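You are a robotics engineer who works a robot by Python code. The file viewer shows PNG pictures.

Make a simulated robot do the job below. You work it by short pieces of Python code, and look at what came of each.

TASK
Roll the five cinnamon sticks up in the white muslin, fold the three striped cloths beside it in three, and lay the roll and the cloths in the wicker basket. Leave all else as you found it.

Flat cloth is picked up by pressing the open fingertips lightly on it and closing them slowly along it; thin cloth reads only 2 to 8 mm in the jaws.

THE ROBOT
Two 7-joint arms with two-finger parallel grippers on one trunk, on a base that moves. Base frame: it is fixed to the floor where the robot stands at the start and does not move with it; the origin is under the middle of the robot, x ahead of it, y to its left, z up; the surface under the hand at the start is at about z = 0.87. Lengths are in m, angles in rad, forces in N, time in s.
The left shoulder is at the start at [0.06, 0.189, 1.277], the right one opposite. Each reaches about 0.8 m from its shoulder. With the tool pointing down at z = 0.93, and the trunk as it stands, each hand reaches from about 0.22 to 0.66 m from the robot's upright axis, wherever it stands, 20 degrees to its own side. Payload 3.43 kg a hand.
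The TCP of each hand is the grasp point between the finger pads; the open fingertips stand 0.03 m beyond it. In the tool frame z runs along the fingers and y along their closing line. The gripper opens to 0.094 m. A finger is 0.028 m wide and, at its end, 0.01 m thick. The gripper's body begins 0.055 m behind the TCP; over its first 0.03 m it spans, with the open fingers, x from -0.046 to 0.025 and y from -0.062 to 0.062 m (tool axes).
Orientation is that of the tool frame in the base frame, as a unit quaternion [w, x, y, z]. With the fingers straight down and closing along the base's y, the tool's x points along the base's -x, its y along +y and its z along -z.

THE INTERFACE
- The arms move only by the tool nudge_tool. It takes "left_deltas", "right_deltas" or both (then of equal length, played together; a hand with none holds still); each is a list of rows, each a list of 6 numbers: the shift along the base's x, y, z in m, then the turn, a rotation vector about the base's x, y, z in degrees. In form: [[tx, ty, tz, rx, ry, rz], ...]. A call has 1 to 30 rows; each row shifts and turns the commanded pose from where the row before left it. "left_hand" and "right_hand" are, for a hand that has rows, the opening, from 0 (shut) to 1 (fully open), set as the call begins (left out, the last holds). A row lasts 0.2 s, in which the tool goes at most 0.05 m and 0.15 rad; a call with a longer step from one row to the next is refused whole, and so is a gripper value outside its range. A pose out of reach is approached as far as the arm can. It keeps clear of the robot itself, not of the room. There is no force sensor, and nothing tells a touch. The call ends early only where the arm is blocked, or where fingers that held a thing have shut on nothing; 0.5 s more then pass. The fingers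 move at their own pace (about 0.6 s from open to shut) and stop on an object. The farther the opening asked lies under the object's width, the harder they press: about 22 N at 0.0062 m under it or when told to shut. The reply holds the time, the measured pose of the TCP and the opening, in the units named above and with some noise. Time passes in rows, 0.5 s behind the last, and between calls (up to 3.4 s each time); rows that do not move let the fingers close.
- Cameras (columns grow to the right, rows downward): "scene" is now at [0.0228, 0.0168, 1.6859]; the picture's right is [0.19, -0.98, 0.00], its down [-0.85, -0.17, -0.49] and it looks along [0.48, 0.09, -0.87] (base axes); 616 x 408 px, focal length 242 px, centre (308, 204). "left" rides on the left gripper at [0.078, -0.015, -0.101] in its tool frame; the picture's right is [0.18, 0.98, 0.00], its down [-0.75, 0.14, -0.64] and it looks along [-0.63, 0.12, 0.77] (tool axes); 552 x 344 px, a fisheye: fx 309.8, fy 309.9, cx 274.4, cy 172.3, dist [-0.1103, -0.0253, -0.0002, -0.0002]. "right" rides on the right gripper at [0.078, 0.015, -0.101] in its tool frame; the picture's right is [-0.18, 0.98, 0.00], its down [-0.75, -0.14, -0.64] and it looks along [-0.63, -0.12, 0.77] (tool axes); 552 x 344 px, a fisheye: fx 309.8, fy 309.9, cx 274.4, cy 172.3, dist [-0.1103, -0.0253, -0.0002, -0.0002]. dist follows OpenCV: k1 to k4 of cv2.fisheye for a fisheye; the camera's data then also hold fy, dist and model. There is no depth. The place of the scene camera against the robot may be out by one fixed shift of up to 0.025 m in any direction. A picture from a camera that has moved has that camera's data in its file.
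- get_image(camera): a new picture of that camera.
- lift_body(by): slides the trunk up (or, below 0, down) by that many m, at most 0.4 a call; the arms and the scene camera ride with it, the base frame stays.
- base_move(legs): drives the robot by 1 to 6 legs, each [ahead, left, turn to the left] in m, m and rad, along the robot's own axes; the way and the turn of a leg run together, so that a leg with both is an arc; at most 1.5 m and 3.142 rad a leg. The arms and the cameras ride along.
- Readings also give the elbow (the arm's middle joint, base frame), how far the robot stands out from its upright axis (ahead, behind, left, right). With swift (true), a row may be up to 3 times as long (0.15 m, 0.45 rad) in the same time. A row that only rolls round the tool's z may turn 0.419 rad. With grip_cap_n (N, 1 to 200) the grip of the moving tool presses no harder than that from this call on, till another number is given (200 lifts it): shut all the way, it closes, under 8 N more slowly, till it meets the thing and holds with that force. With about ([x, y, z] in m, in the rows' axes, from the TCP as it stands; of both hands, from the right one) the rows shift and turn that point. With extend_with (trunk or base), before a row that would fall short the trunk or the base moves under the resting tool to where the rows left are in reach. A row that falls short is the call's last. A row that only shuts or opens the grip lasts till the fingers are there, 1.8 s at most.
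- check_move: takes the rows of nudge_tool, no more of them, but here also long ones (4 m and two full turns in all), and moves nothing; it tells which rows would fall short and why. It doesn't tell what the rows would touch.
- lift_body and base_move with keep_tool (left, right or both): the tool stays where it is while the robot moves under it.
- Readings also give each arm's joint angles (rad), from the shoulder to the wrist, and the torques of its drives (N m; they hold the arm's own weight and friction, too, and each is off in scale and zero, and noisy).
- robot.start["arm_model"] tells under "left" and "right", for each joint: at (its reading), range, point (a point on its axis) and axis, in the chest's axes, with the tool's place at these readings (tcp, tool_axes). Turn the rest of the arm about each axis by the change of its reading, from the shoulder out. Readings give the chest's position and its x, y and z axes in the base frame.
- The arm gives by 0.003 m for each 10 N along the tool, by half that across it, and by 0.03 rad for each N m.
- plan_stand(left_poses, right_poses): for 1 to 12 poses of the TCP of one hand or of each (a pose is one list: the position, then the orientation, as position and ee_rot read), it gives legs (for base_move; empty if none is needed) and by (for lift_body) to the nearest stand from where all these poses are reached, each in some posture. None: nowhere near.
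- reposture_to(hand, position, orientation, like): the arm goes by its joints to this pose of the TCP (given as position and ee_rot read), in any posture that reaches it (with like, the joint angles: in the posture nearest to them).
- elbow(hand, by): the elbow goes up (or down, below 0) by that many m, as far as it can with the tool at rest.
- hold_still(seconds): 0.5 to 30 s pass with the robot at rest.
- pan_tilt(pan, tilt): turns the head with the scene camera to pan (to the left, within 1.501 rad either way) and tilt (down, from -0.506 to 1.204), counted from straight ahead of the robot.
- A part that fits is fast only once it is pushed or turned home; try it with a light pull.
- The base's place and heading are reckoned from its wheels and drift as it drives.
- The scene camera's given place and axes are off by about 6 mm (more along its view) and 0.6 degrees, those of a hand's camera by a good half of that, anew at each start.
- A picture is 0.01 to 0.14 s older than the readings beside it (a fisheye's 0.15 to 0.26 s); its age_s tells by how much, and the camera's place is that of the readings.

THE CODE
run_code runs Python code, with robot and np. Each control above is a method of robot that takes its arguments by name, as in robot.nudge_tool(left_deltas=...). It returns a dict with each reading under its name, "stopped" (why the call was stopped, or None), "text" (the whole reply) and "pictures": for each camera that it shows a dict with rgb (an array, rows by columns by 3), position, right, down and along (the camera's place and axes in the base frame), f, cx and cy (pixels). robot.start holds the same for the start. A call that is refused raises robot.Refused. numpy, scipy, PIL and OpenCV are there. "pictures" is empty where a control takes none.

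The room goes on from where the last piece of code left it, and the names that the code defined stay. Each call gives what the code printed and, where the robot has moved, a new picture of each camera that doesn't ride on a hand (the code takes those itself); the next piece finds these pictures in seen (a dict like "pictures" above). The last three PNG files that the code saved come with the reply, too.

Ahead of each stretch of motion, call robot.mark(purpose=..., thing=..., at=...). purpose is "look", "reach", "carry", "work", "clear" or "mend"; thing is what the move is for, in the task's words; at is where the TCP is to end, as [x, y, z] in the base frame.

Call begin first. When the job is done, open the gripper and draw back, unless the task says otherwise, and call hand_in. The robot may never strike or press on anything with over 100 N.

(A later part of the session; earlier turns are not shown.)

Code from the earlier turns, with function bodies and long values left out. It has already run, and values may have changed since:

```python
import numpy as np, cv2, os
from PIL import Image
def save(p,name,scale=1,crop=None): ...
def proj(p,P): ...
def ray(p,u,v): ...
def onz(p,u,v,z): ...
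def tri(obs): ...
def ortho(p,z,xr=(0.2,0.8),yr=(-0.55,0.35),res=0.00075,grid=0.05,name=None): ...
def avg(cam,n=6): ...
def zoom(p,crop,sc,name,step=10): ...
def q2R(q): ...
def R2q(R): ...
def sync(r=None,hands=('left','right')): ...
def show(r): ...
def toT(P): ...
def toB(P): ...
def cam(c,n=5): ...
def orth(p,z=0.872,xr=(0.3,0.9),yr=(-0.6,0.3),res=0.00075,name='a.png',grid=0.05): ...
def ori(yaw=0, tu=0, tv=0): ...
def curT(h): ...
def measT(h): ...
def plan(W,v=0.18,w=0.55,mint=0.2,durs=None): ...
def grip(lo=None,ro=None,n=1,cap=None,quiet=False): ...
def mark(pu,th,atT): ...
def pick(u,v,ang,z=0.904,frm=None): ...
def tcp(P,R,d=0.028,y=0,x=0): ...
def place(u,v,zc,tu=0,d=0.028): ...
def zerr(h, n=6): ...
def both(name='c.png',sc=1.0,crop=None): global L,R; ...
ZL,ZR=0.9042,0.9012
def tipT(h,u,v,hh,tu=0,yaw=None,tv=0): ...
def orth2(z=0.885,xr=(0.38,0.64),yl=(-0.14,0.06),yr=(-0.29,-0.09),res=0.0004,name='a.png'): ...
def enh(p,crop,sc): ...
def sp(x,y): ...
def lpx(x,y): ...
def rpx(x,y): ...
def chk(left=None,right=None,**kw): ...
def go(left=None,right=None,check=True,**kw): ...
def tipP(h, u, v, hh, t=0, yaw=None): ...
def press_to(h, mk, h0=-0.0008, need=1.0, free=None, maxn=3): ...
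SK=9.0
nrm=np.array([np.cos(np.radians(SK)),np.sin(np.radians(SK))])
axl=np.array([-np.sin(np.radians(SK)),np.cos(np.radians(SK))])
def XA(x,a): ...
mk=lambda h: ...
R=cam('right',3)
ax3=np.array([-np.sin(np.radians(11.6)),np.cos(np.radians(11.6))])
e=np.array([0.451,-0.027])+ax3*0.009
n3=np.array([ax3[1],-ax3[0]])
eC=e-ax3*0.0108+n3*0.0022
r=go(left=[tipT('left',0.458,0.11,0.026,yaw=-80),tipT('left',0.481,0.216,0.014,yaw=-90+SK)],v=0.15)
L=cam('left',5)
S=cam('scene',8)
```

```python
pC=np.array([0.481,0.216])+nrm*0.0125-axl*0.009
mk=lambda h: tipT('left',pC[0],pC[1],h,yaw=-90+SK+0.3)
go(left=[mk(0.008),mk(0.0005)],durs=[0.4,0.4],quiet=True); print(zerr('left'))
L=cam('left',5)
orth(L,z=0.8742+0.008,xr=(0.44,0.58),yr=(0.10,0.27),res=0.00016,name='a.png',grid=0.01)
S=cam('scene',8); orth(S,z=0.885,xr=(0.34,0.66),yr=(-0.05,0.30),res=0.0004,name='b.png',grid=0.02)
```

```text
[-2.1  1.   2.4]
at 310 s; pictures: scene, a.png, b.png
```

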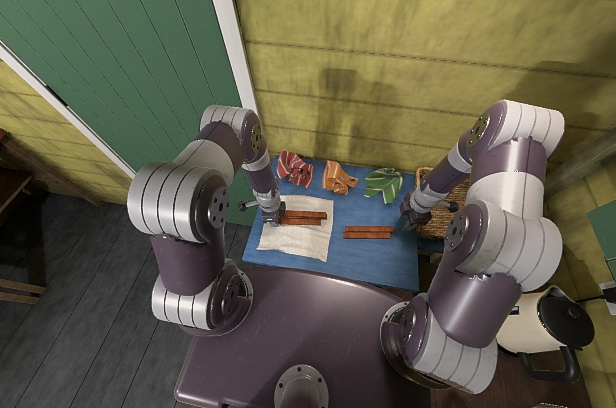

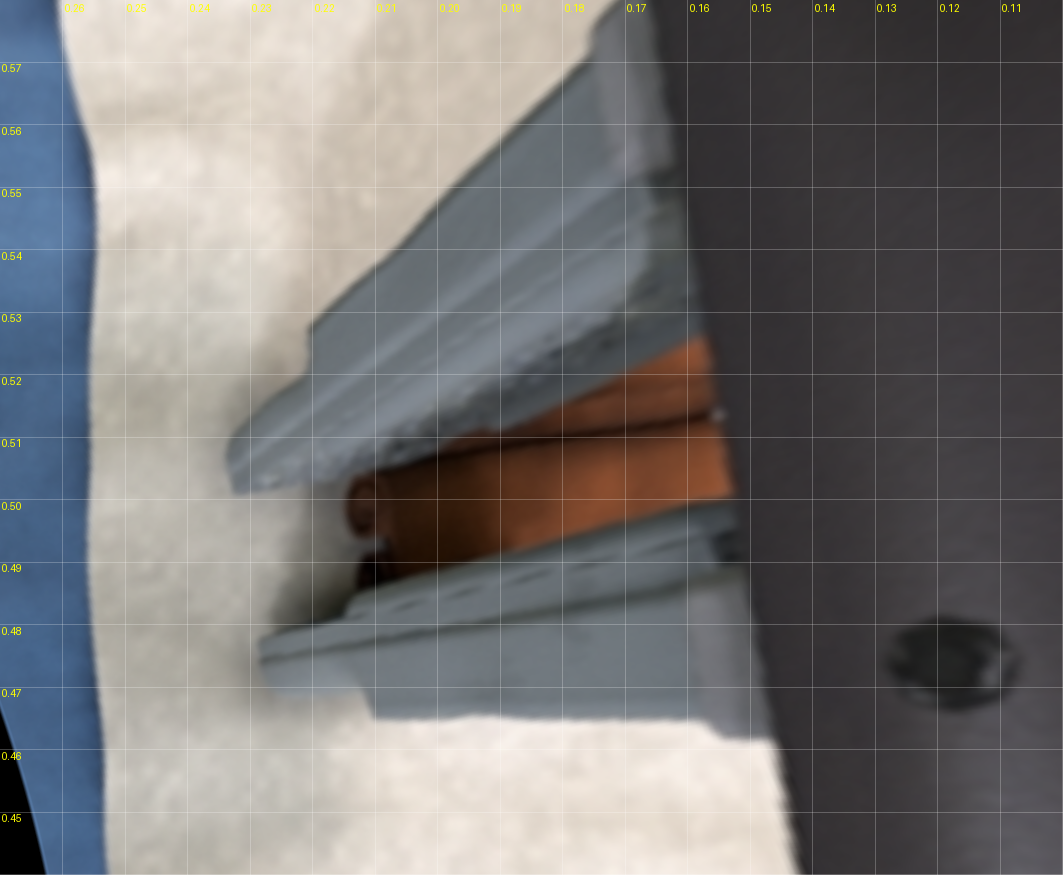

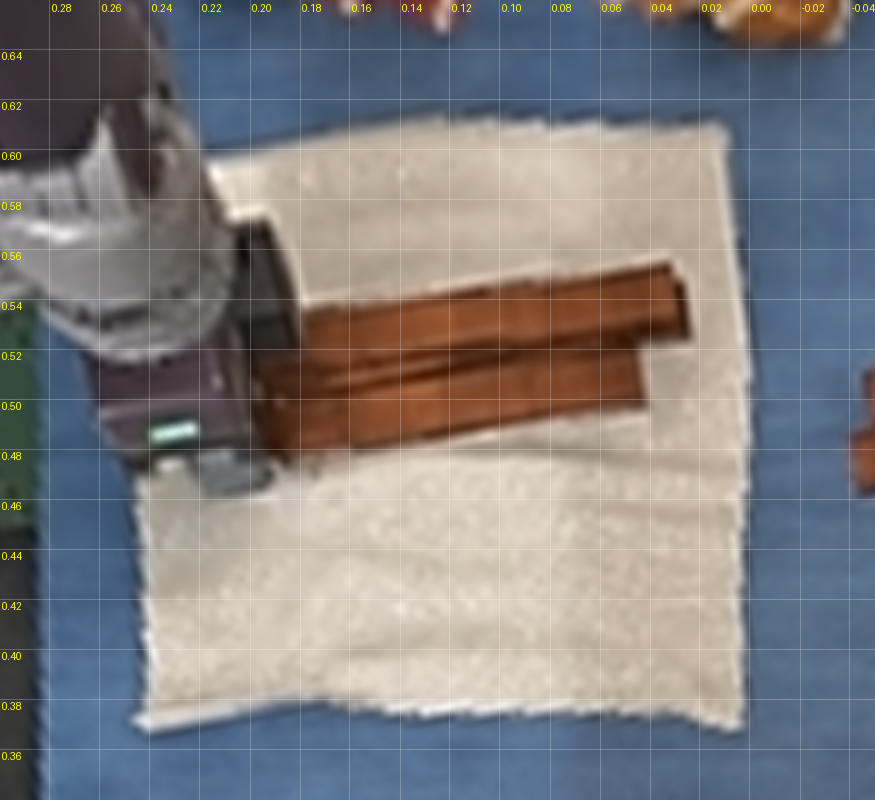

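```python
q=pC+axl*0.003
go(left=[tipT('left',q[0],q[1],0.0,yaw=-90+SK+0.3)],durs=[0.2],quiet=True)
mark('clear','cinnamon sticks',(q[0],q[1]+0.015,ZL+0.04))
grip(lo=0.029,cap=20,quiet=True)
q2=q+axl*0.016
go(left=[tipT('left',q2[0],q2[1],0.006,yaw=-90+SK),tipT('left',q2[0]-0.005,q2[1]-0.002,0.045,yaw=-90+SK)],lo=0.029,durs=[0.4,0.4],quiet=True)
both('c.png',1.4)
S=cam('scene',8); orth(S,z=0.885,xr=(0.34,0.66),yr=(-0.25,0.30),res=0.0005,name='b.png',grid=0.02)
orth(R,z=0.8712+0.0064,xr=(0.44,0.58),yr=(-0.26,-0.10),res=0.0002,name='a.png',grid=0.01)
```

```text
at 313 s; pictures: scene, c.png, b.png, a.png
```

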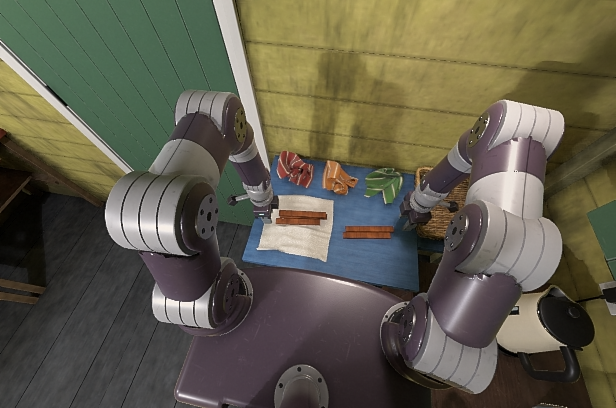

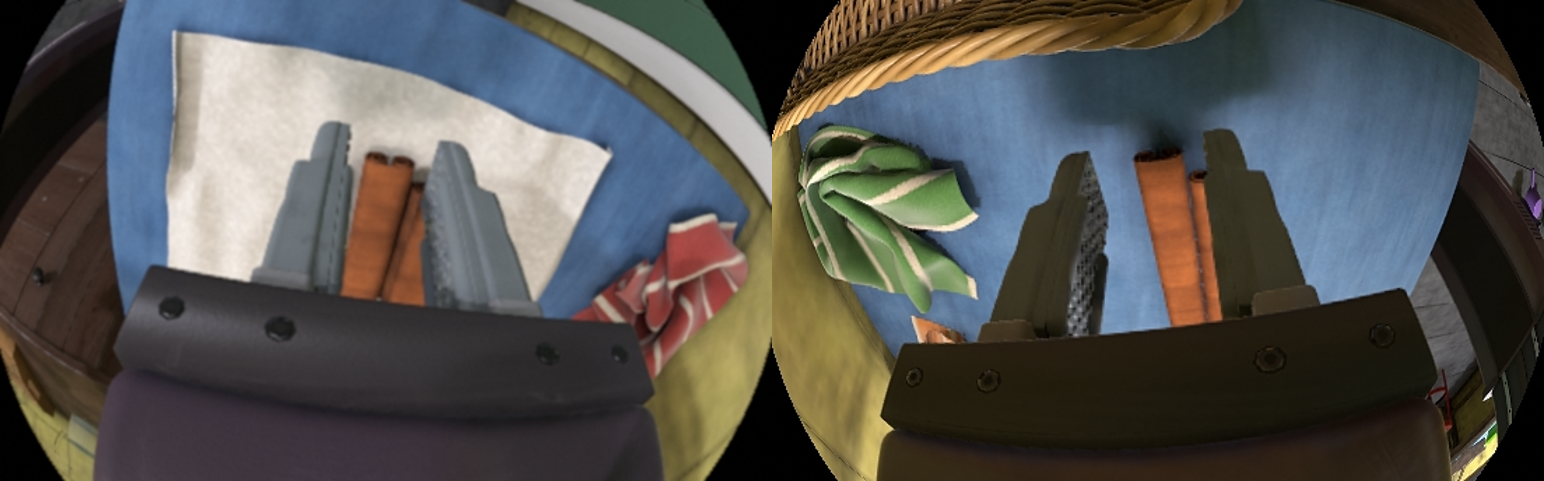

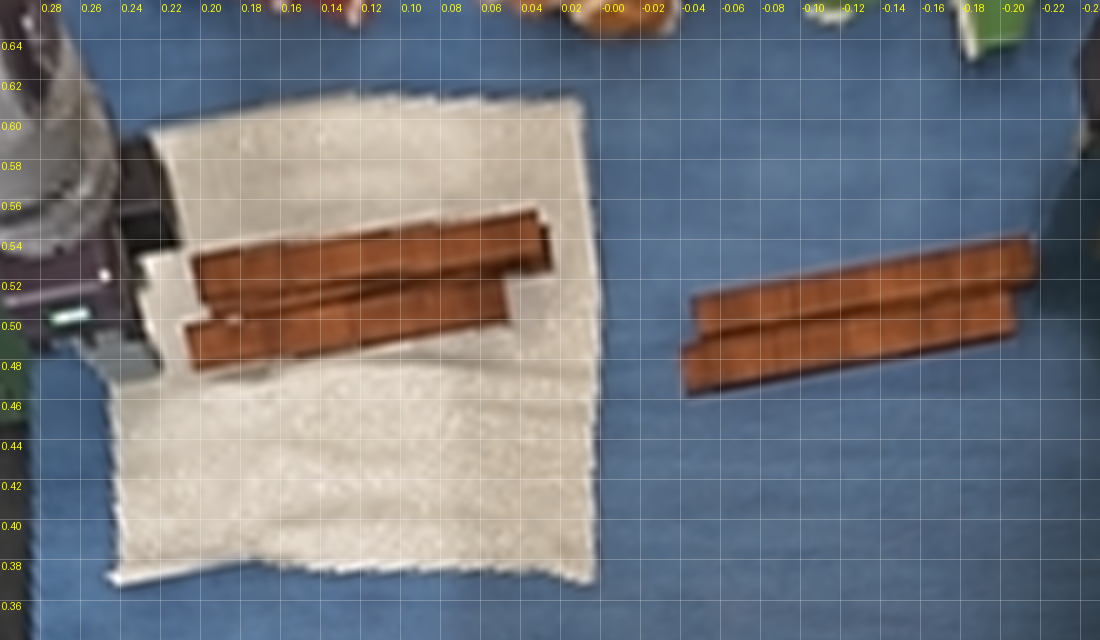

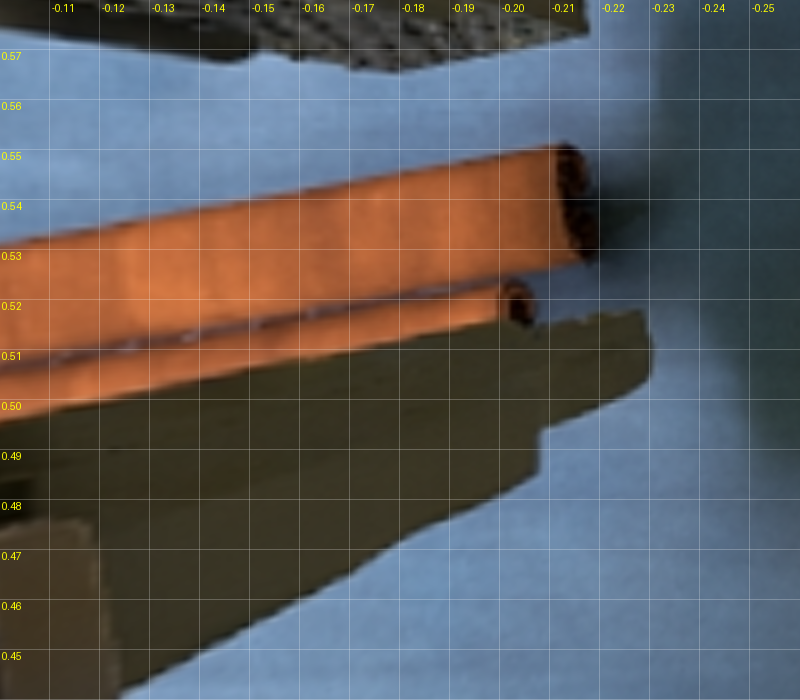

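```python
eA=np.array([0.5404,-0.2208])
mark('reach','cinnamon sticks',(eA[0],eA[1],ZR))
go(right=[tipT('right',eA[0],eA[1]-0.001,0.025,yaw=100.2),tipT('right',eA[0],eA[1],0.0,yaw=100.2)],ro=0.036,v=0.1,quiet=True)
print(zerr('right'))
R=cam('right',4); orth(R,z=0.8712+0.005,xr=(0.49,0.59),yr=(-0.27,-0.15),res=0.00012,name='a.png',grid=0.01)
```

```text
[1.9 0.1 0.7]
at 315 s; pictures: scene, a.png
```

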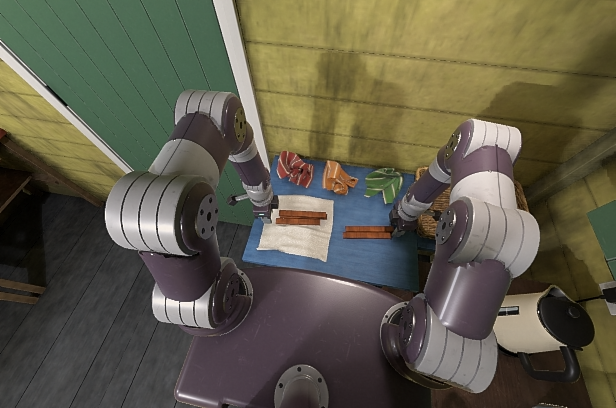

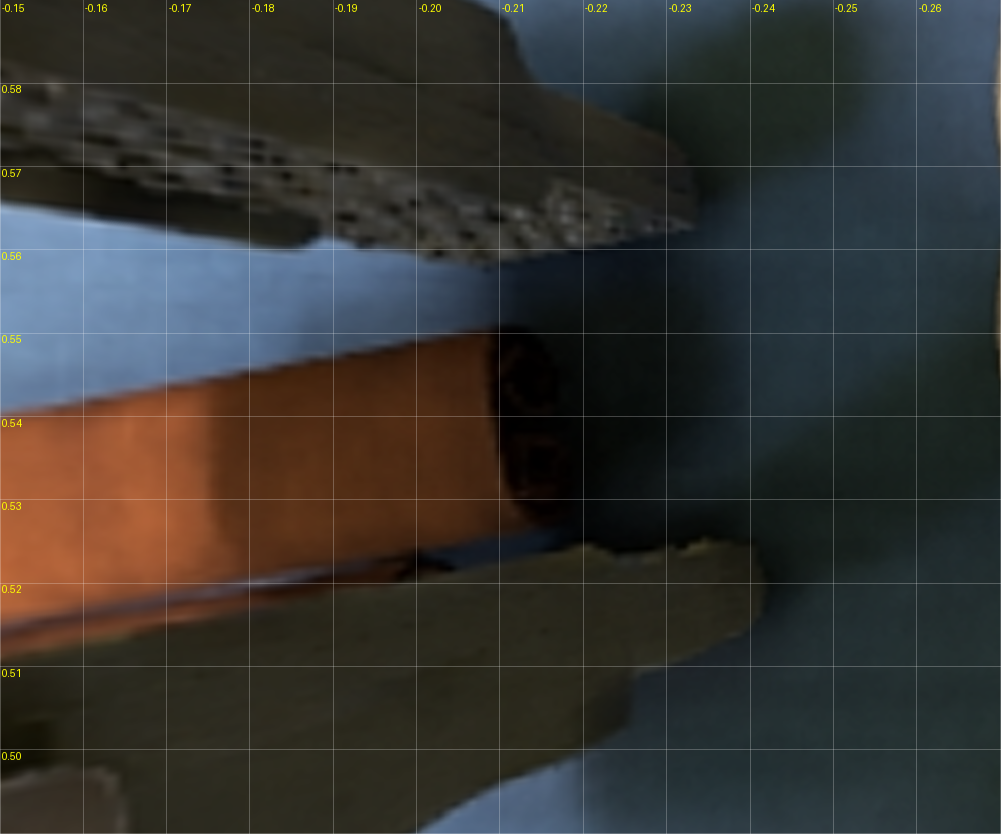

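```python
r=grip(ro=0.0,cap=22,n=2)
assert 0.02<r['right_opening']<0.026
mark('carry','cinnamon sticks',(0.499,0.028,ZR+0.001))
r=go(right=[tipT('right',eA[0]+0.002,eA[1]+0.005,0.024,yaw=100.2),tipT('right',0.50,-0.12,0.032,yaw=99.5),tipT('right',0.490,0.025,0.016,yaw=99)],v=0.14)
both('c.png',1.4)
orth(R,z=0.8712+0.008,xr=(0.44,0.58),yr=(-0.03,0.14),res=0.00016,name='a.png',grid=0.01)
S=cam('scene',8); orth(S,z=0.885,xr=(0.34,0.66),yr=(-0.05,0.30),res=0.0004,name='b.png',grid=0.02)
```

```text
t 315.7 stopped None
left [0.4567 0.2813 0.9508] err mm [-1.4  1.8  1.6] deg [0.2 0.  0.1] open 0.0288 q [ 0.08  0.39  1.01  1.57 -0.01  0.18 -1.47] tau [-0.17, -9.81, -6.57, -3.28, -0.02, 0.07, 0.16]
right [ 0.5614 -0.1596  0.9014] err mm [-0.5 -1.4  0.2] deg [ 0.1  0.5 -0. ] open 0.0229 q [ 0.13  0.94  0.42  1.63  0.    0.16 -1.89] tau [0.15, -12.31, -8.73, -1.59, -0.02, -0.03, 0.12]
t 318.3 stopped None
left [0.4568 0.282  0.9507] err mm [-1.3  2.5  1.5] deg [0.2 0.  0.1] open 0.0288 q [ 0.08  0.39  1.01  1.57 -0.01  0.18 -1.47] tau [0.05, -9.6, -6.7, -3.31, 0.0, 0.1, 0.11]
right [0.4828 0.0801 0.9176] err mm [-1.2 -0.2  0.4] deg [-0.   0.2  0.2] open 0.0229 q [-0.57  0.89  0.42  1.66  0.    0.18 -1.18] tau [0.65, -11.97, -8.38, -1.65, 0.1, -0.06, 0.07]
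at 318 s; pictures: scene, c.png, a.png, b.png
```

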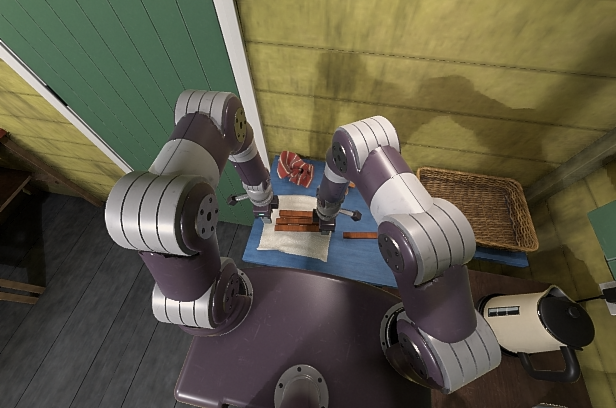

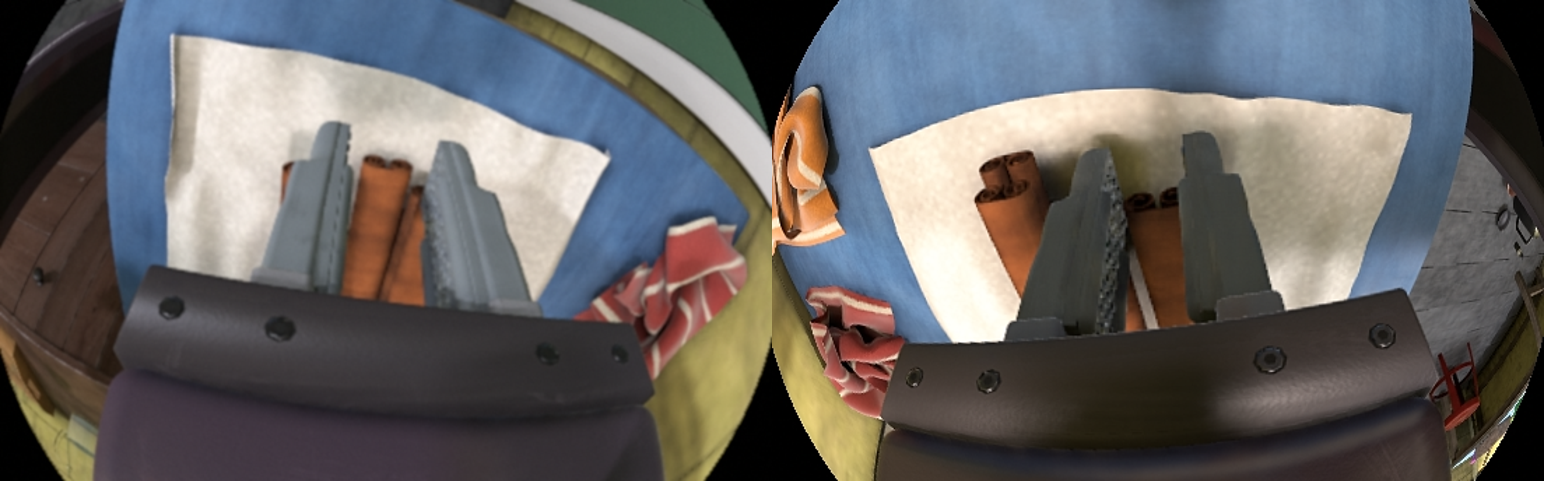

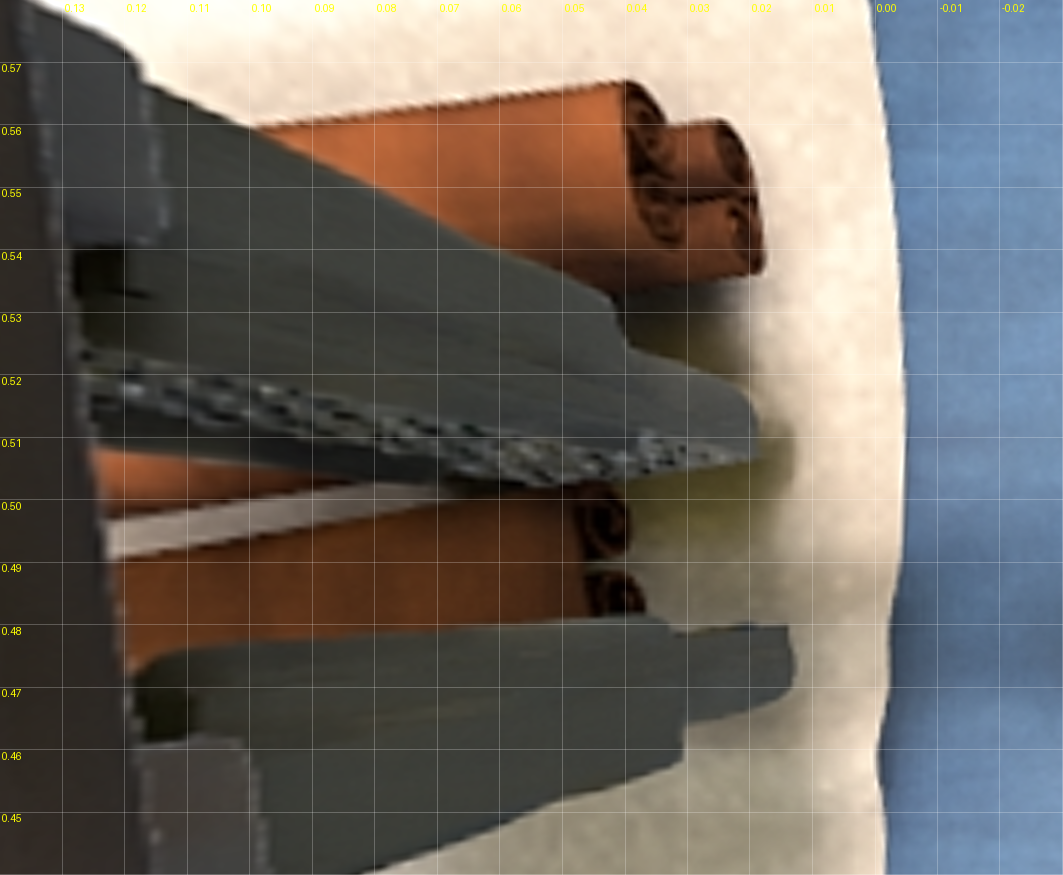

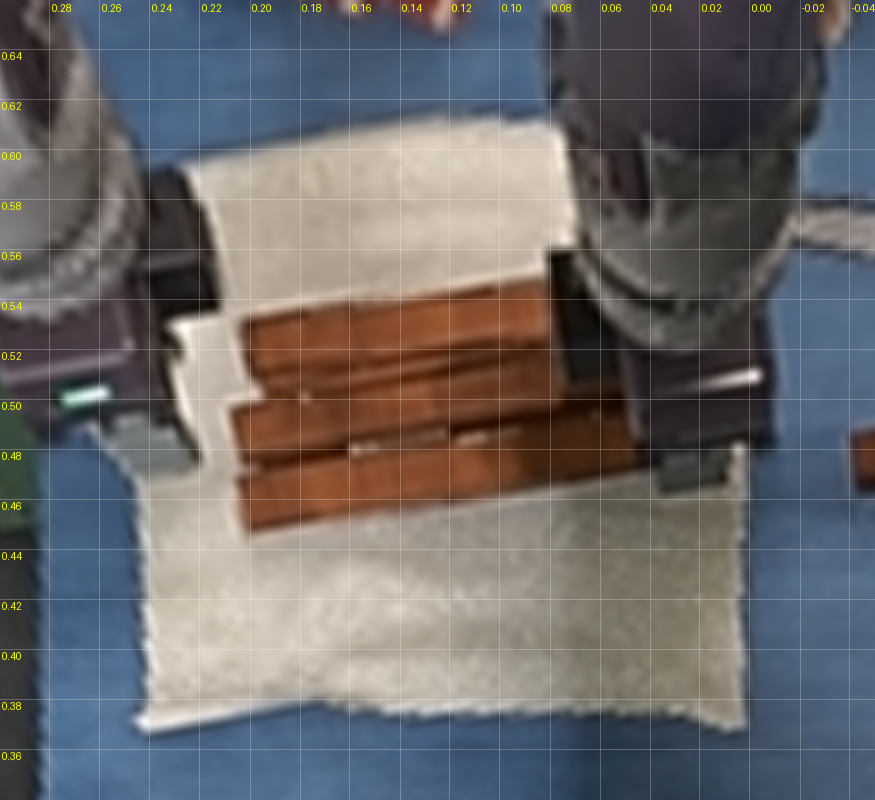

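```python
pA=np.array([0.490,0.025])+nrm*0.005-axl*0.010
mk=lambda h: tipT('right',pA[0],pA[1],h,yaw=98.7)
go(right=[mk(0.015),mk(0.0005)],durs=[0.4,0.6],quiet=True); print(zerr('right'))
R=cam('right',4); orth(R,z=0.8712+0.008,xr=(0.44,0.58),yr=(-0.03,0.14),res=0.00016,name='a.png',grid=0.01)
S=cam('scene',8); orth(S,z=0.885,xr=(0.34,0.66),yr=(-0.05,0.30),res=0.0004,name='b.png',grid=0.02)
```

```text
[1.6 0.9 1.4]
at 320 s; pictures: scene, a.png, b.png
```

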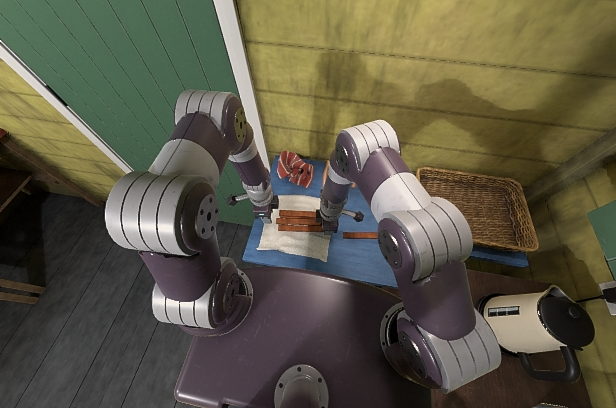

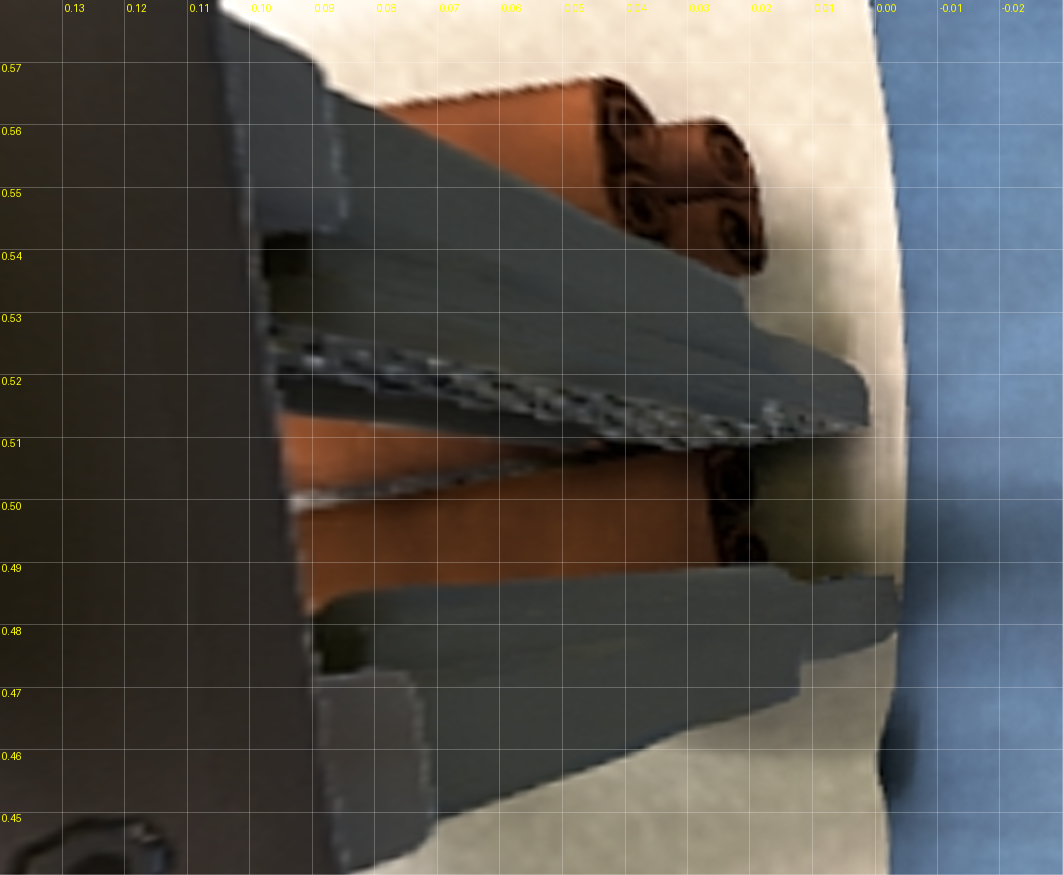

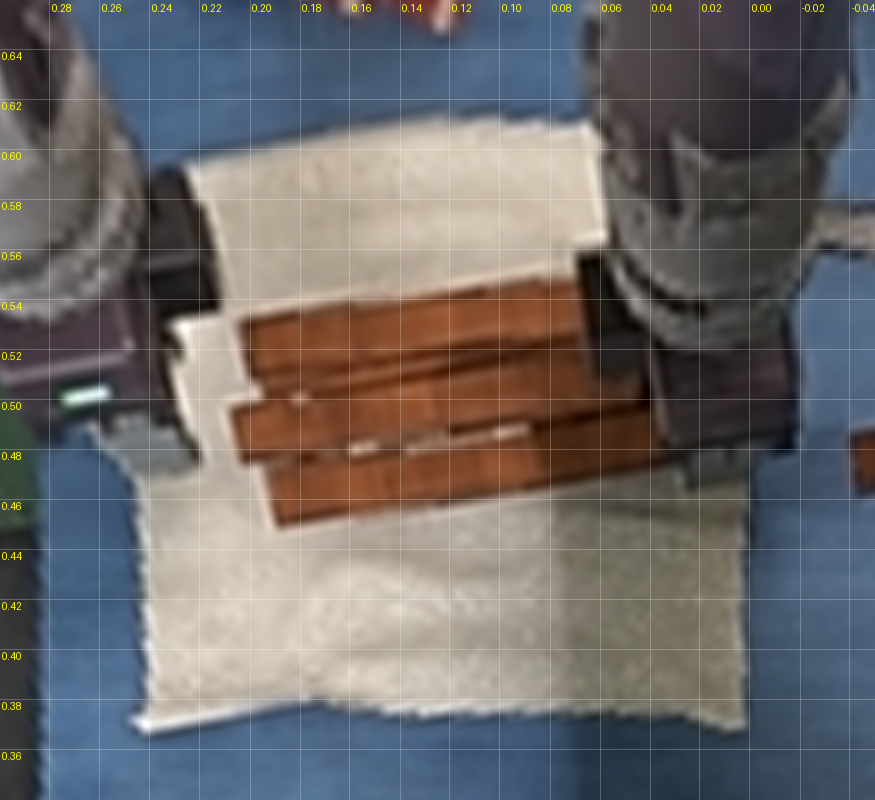

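```python
mark('clear','cinnamon sticks',(pA[0],pA[1]-0.02,ZR+0.03))
grip(ro=0.029,cap=20,quiet=True)
q2=pA-axl*0.014
eB=np.array([0.514,-0.2095])
go(right=[tipT('right',q2[0],q2[1],0.008,yaw=98.7)],ro=0.029,durs=[0.4],quiet=True)
mark('reach','cinnamon sticks',(eB[0],eB[1],ZR))
go(right=[tipT('right',q2[0]+0.004,q2[1]-0.03,0.04,yaw=99),tipT('right',eB[0],eB[1]+0.02,0.038,yaw=100.2),tipT('right',eB[0],eB[1],0.022,yaw=100.2)],ro=0.036,v=0.18,quiet=True)
R=cam('right',4); orth(R,z=0.8712+0.0064,xr=(0.46,0.56),yr=(-0.25,-0.10),res=0.00015,name='a.png',grid=0.01)
S=cam('scene',8); orth(S,z=0.885,xr=(0.34,0.66),yr=(-0.25,0.30),res=0.0005,name='b.png',grid=0.02)
```

```text
at 324 s; pictures: scene, a.png, b.png
```

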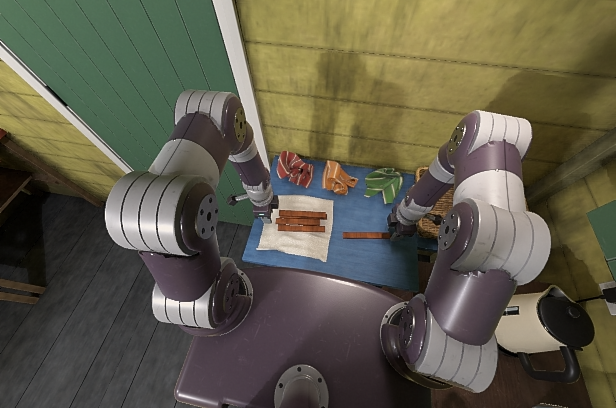

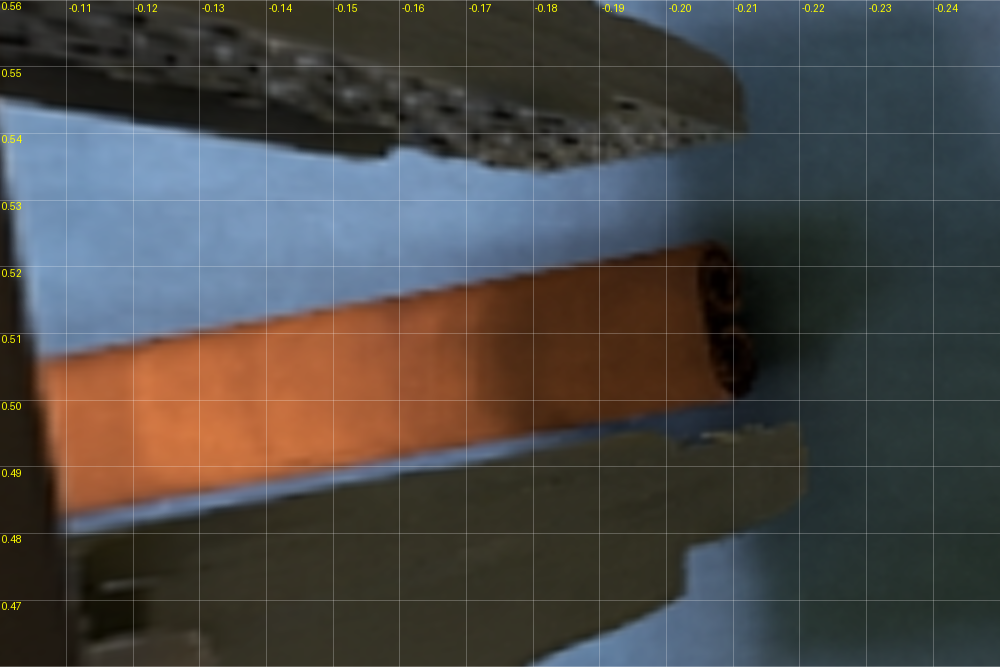

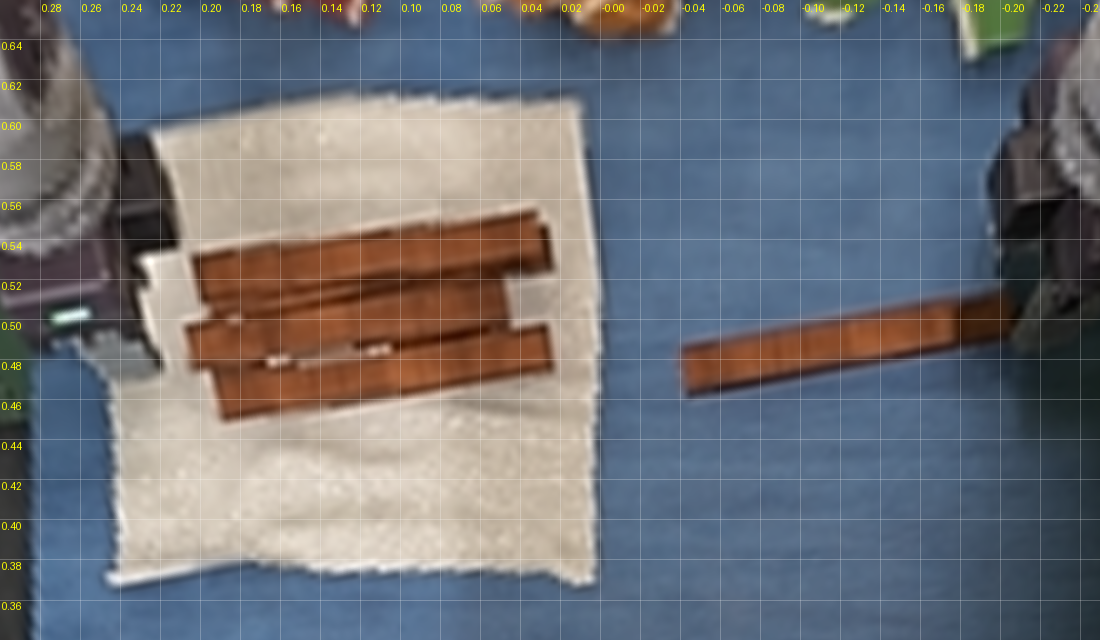

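```python
eB=np.array([0.5128,-0.2143])
go(right=[tipT('right',eB[0],eB[1],0.001,yaw=100.0)],v=0.08,quiet=True)
r=grip(ro=0.0,cap=22,n=2,quiet=True); print(r['right_opening'],zerr('right'))
assert 0.02<r['right_opening']<0.026
R=cam('right',3); Image.fromarray(R['rgb']).resize((1104,688),Image.BICUBIC).save('c.png')
pB=np.array([0.526,0.008])
mark('carry','cinnamon sticks',(pB[0],pB[1],ZR+0.015))
r=go(right=[tipT('right',eB[0]+0.002,eB[1]+0.008,0.03,yaw=100),tipT('right',0.535,-0.11,0.042,yaw=99.3),tipT('right',pB[0]-0.003,pB[1]-0.002,0.032,yaw=98.7)],v=0.14)
R=cam('right',4)
orth(R,z=0.8712+0.02,xr=(0.46,0.60),yr=(-0.03,0.14),res=0.00016,name='a.png',grid=0.01)
S=cam('scene',8); orth(S,z=0.895,xr=(0.34,0.66),yr=(-0.05,0.30),res=0.0004,name='b.png',grid=0.02)
```

```text
0.0229 [1.4 0.6 0.8]
t 328.9 stopped None
left [0.4566 0.282  0.9505] err mm [-1.5  2.5  1.3] deg [0.2 0.  0.1] open 0.0288 q [ 0.08  0.39  1.01  1.57 -0.01  0.18 -1.47] tau [-0.1, -9.67, -6.64, -3.25, -0.07, 0.08, 0.14]
right [0.5188 0.0642 0.9333] err mm [-0.2 -1.   0.1] deg [ 0.   0.3 -0.1] open 0.0229 q [-0.48  0.86  0.42  1.6   0.01  0.26 -1.26] tau [0.16, -12.16, -9.14, -2.31, 0.03, -0.02, 0.16]
at 329 s; pictures: scene, c.png, a.png, b.png
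```

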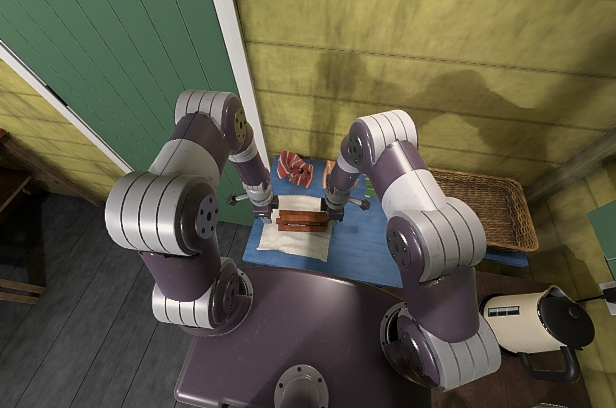

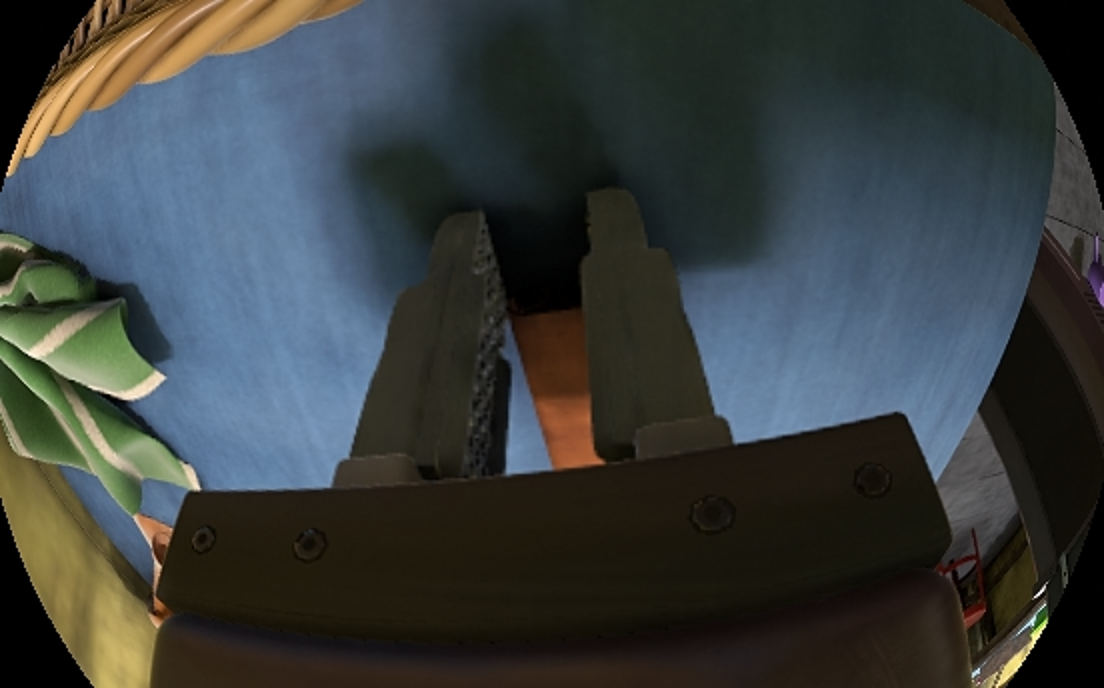

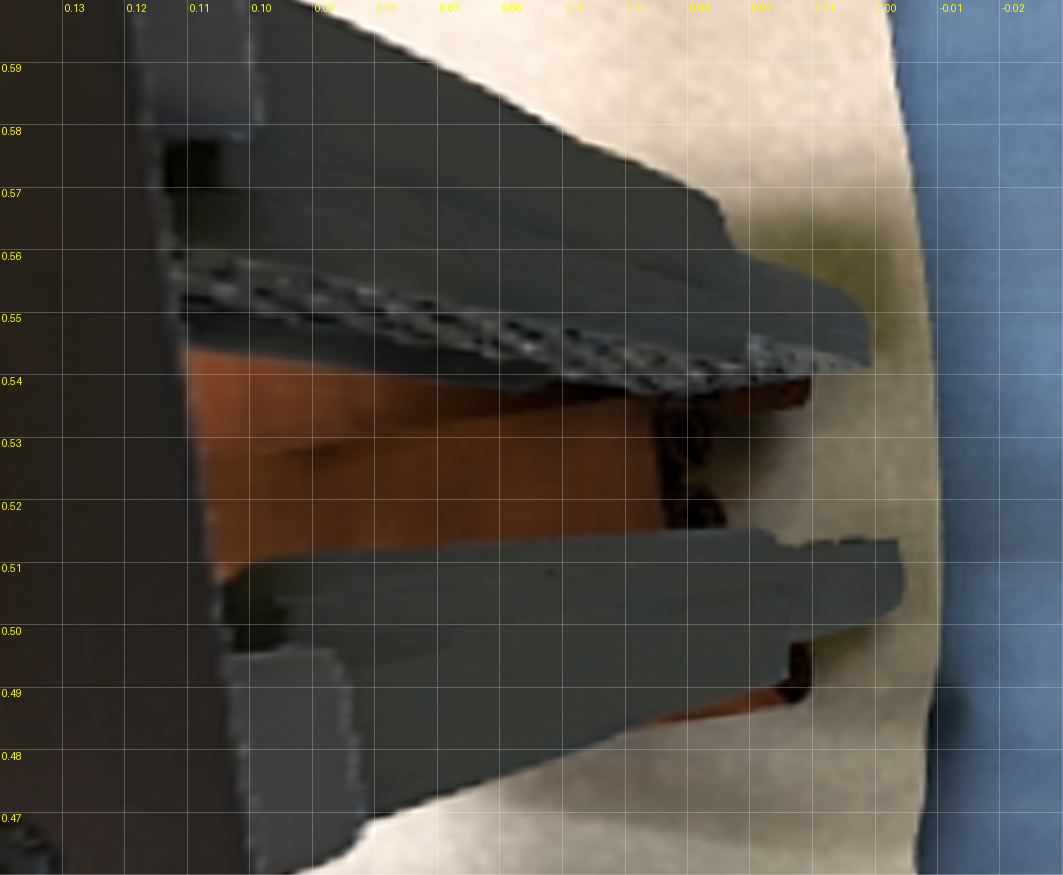

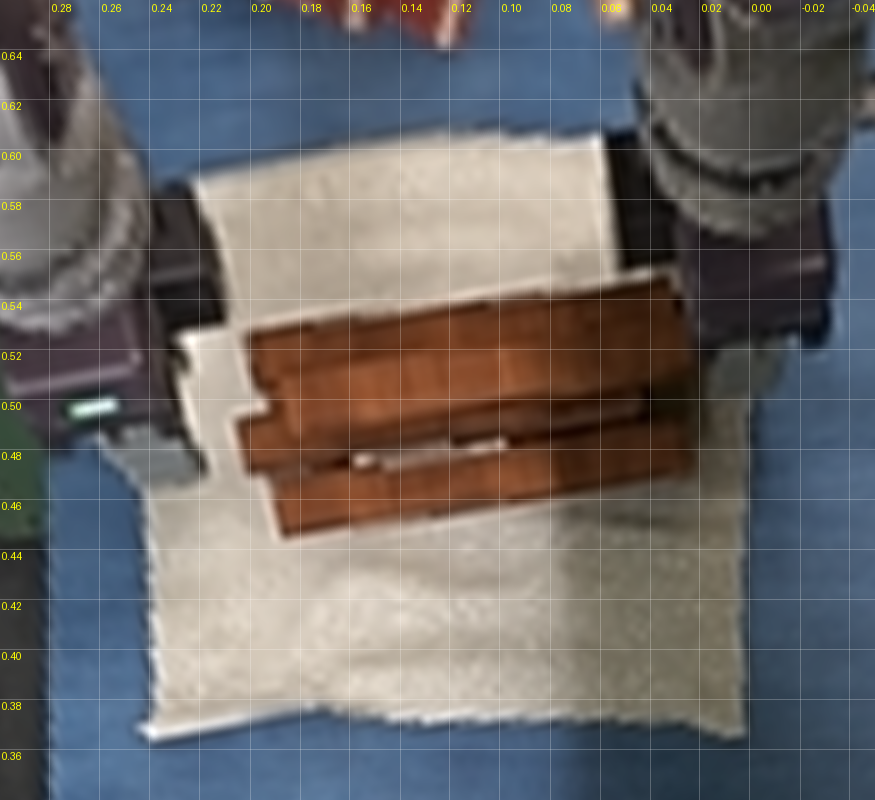

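```python
pB=np.array([0.521,0.0085])
mk=lambda h: tipT('right',pB[0],pB[1],h,yaw=98.0)
go(right=[mk(0.024),mk(0.0152)],durs=[0.4,0.4],quiet=True); print(zerr('right'))
both('c.png',1.4)
orth(R,z=0.8712+0.02,xr=(0.46,0.60),yr=(-0.03,0.14),res=0.00016,name='a.png',grid=0.01)
S=cam('scene',8); orth(S,z=0.895,xr=(0.34,0.66),yr=(-0.05,0.30),res=0.0004,name='b.png',grid=0.02)
```

```text
[ 1.8 -0.1  0.6]
at 330 s; pictures: scene, c.png, a.png, b.png
```

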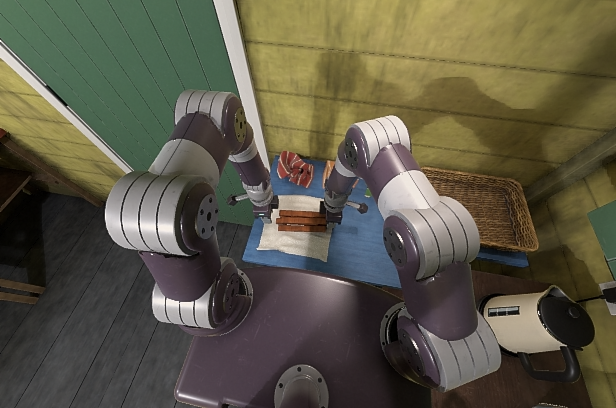

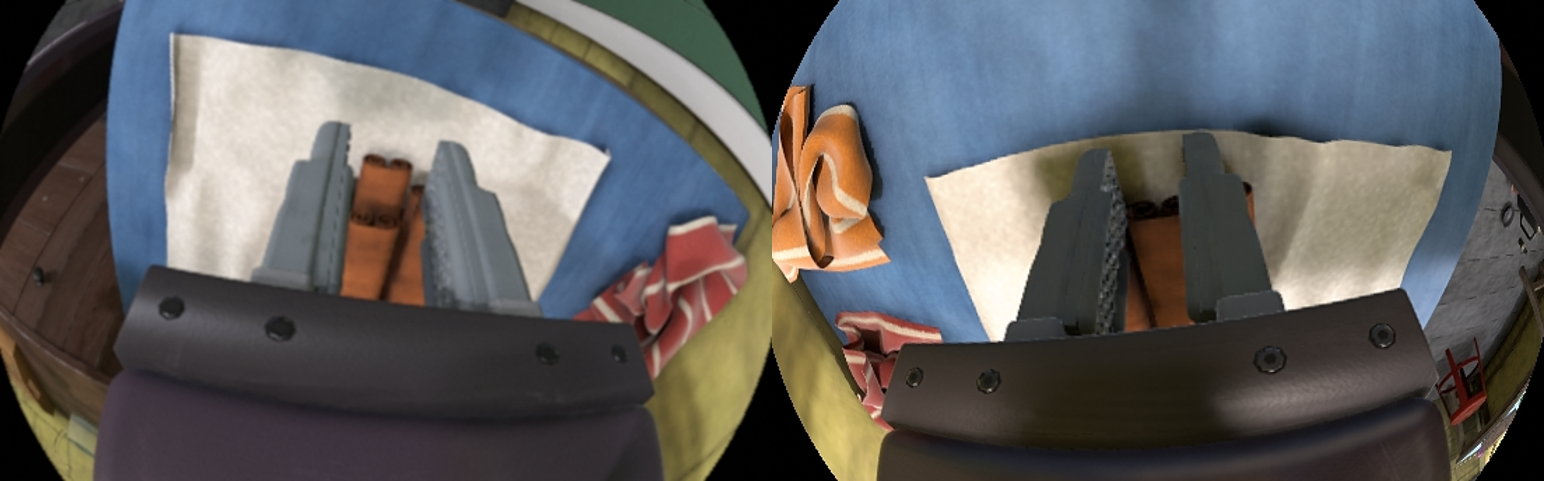

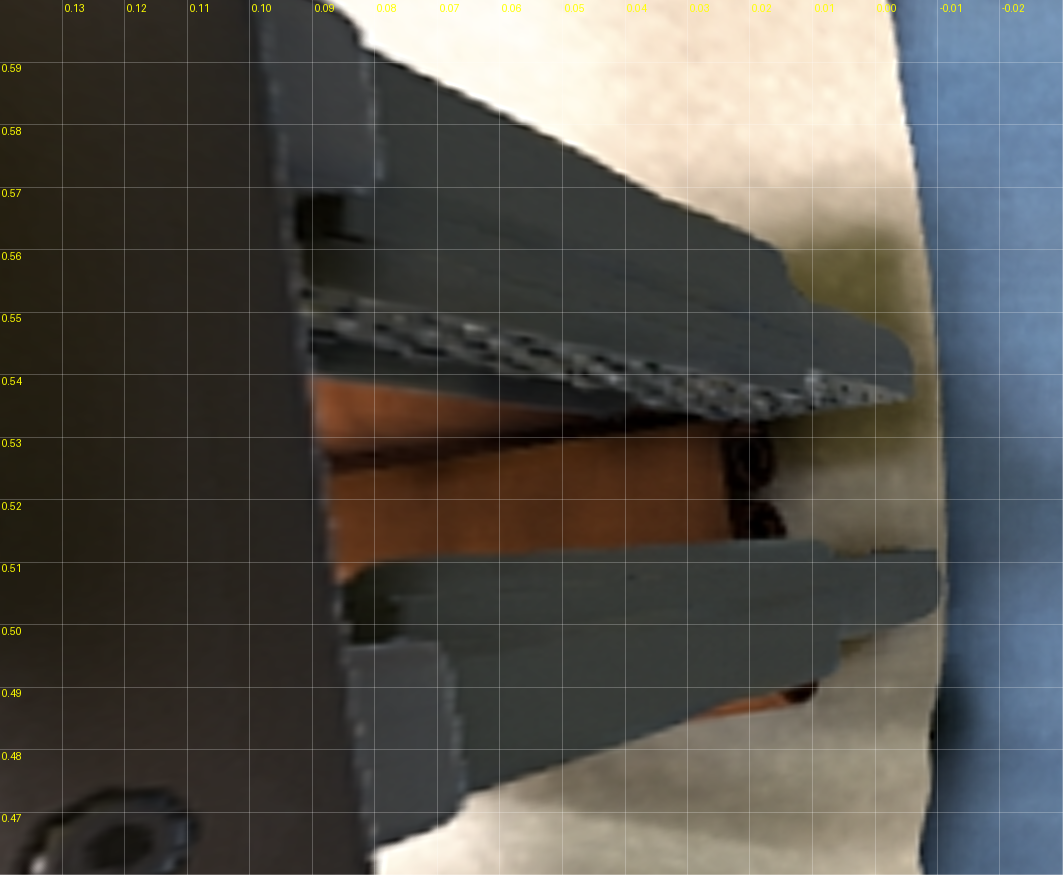

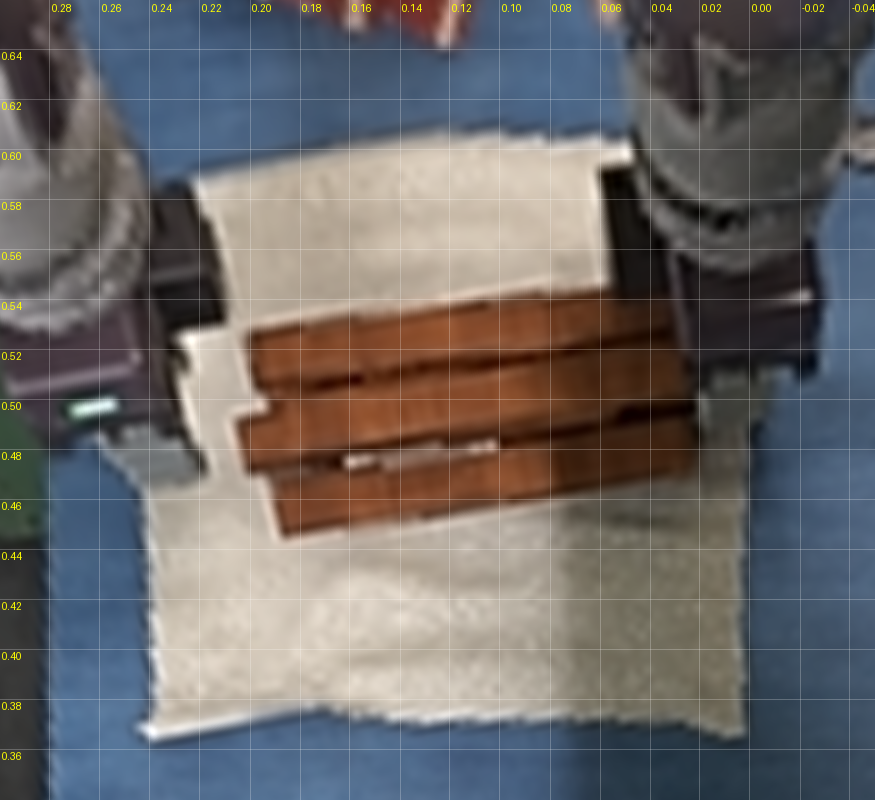

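```python
mark('clear','cinnamon sticks',(pB[0],pB[1]-0.012,ZR+0.03))
grip(ro=0.028,cap=20,quiet=True)
q2=pB-axl*0.012
go(right=[tipT('right',q2[0],q2[1],0.02,yaw=98)],ro=0.028,durs=[0.4],quiet=True)
mark('reach','muslin',(0.615,0.025,ZR))
r=go(left=[tipT('left',0.53,0.235,0.045,yaw=-86),tipT('left',0.59,0.23,0.03,yaw=-90)],
     right=[tipT('right',0.55,-0.005,0.045,yaw=95),tipT('right',0.617,0.024,0.03,yaw=90)],lo=0.03,ro=0.03,v=0.15)
both('c.png',1.4)
a=np.array(orth(L,z=0.8752,xr=(0.44,0.66),yr=(0.12,0.28),res=0.0003,name=None,grid=0.02))
b=np.array(orth(R,z=0.8722,xr=(0.44,0.66),yr=(-0.03,0.13),res=0.0003,name=None,grid=0.02))
Image.fromarray(np.hstack([a,b])).save('a.png')
```

```text
t 333.4 stopped None
left [0.5601 0.2966 0.9355] err mm [-0.1  1.3  1.3] deg [-0.2 -0.   0.1] open 0.0288 q [ 0.07  0.7   0.8   1.21  0.    0.43 -1.63] tau [-0.28, -12.5, -7.76, -4.55, -0.06, 0.09, 0.17]
right [0.6101 0.0925 0.9314] err mm [-0.2 -1.2  0.2] deg [-0.   0.2 -0. ] open 0.0308 q [-0.42  1.11  0.24  1.23  0.    0.56 -1.16] tau [0.31, -14.82, -10.36, -3.23, 0.04, -0.04, 0.12]
at 333 s; pictures: scene, c.png, a.png
```

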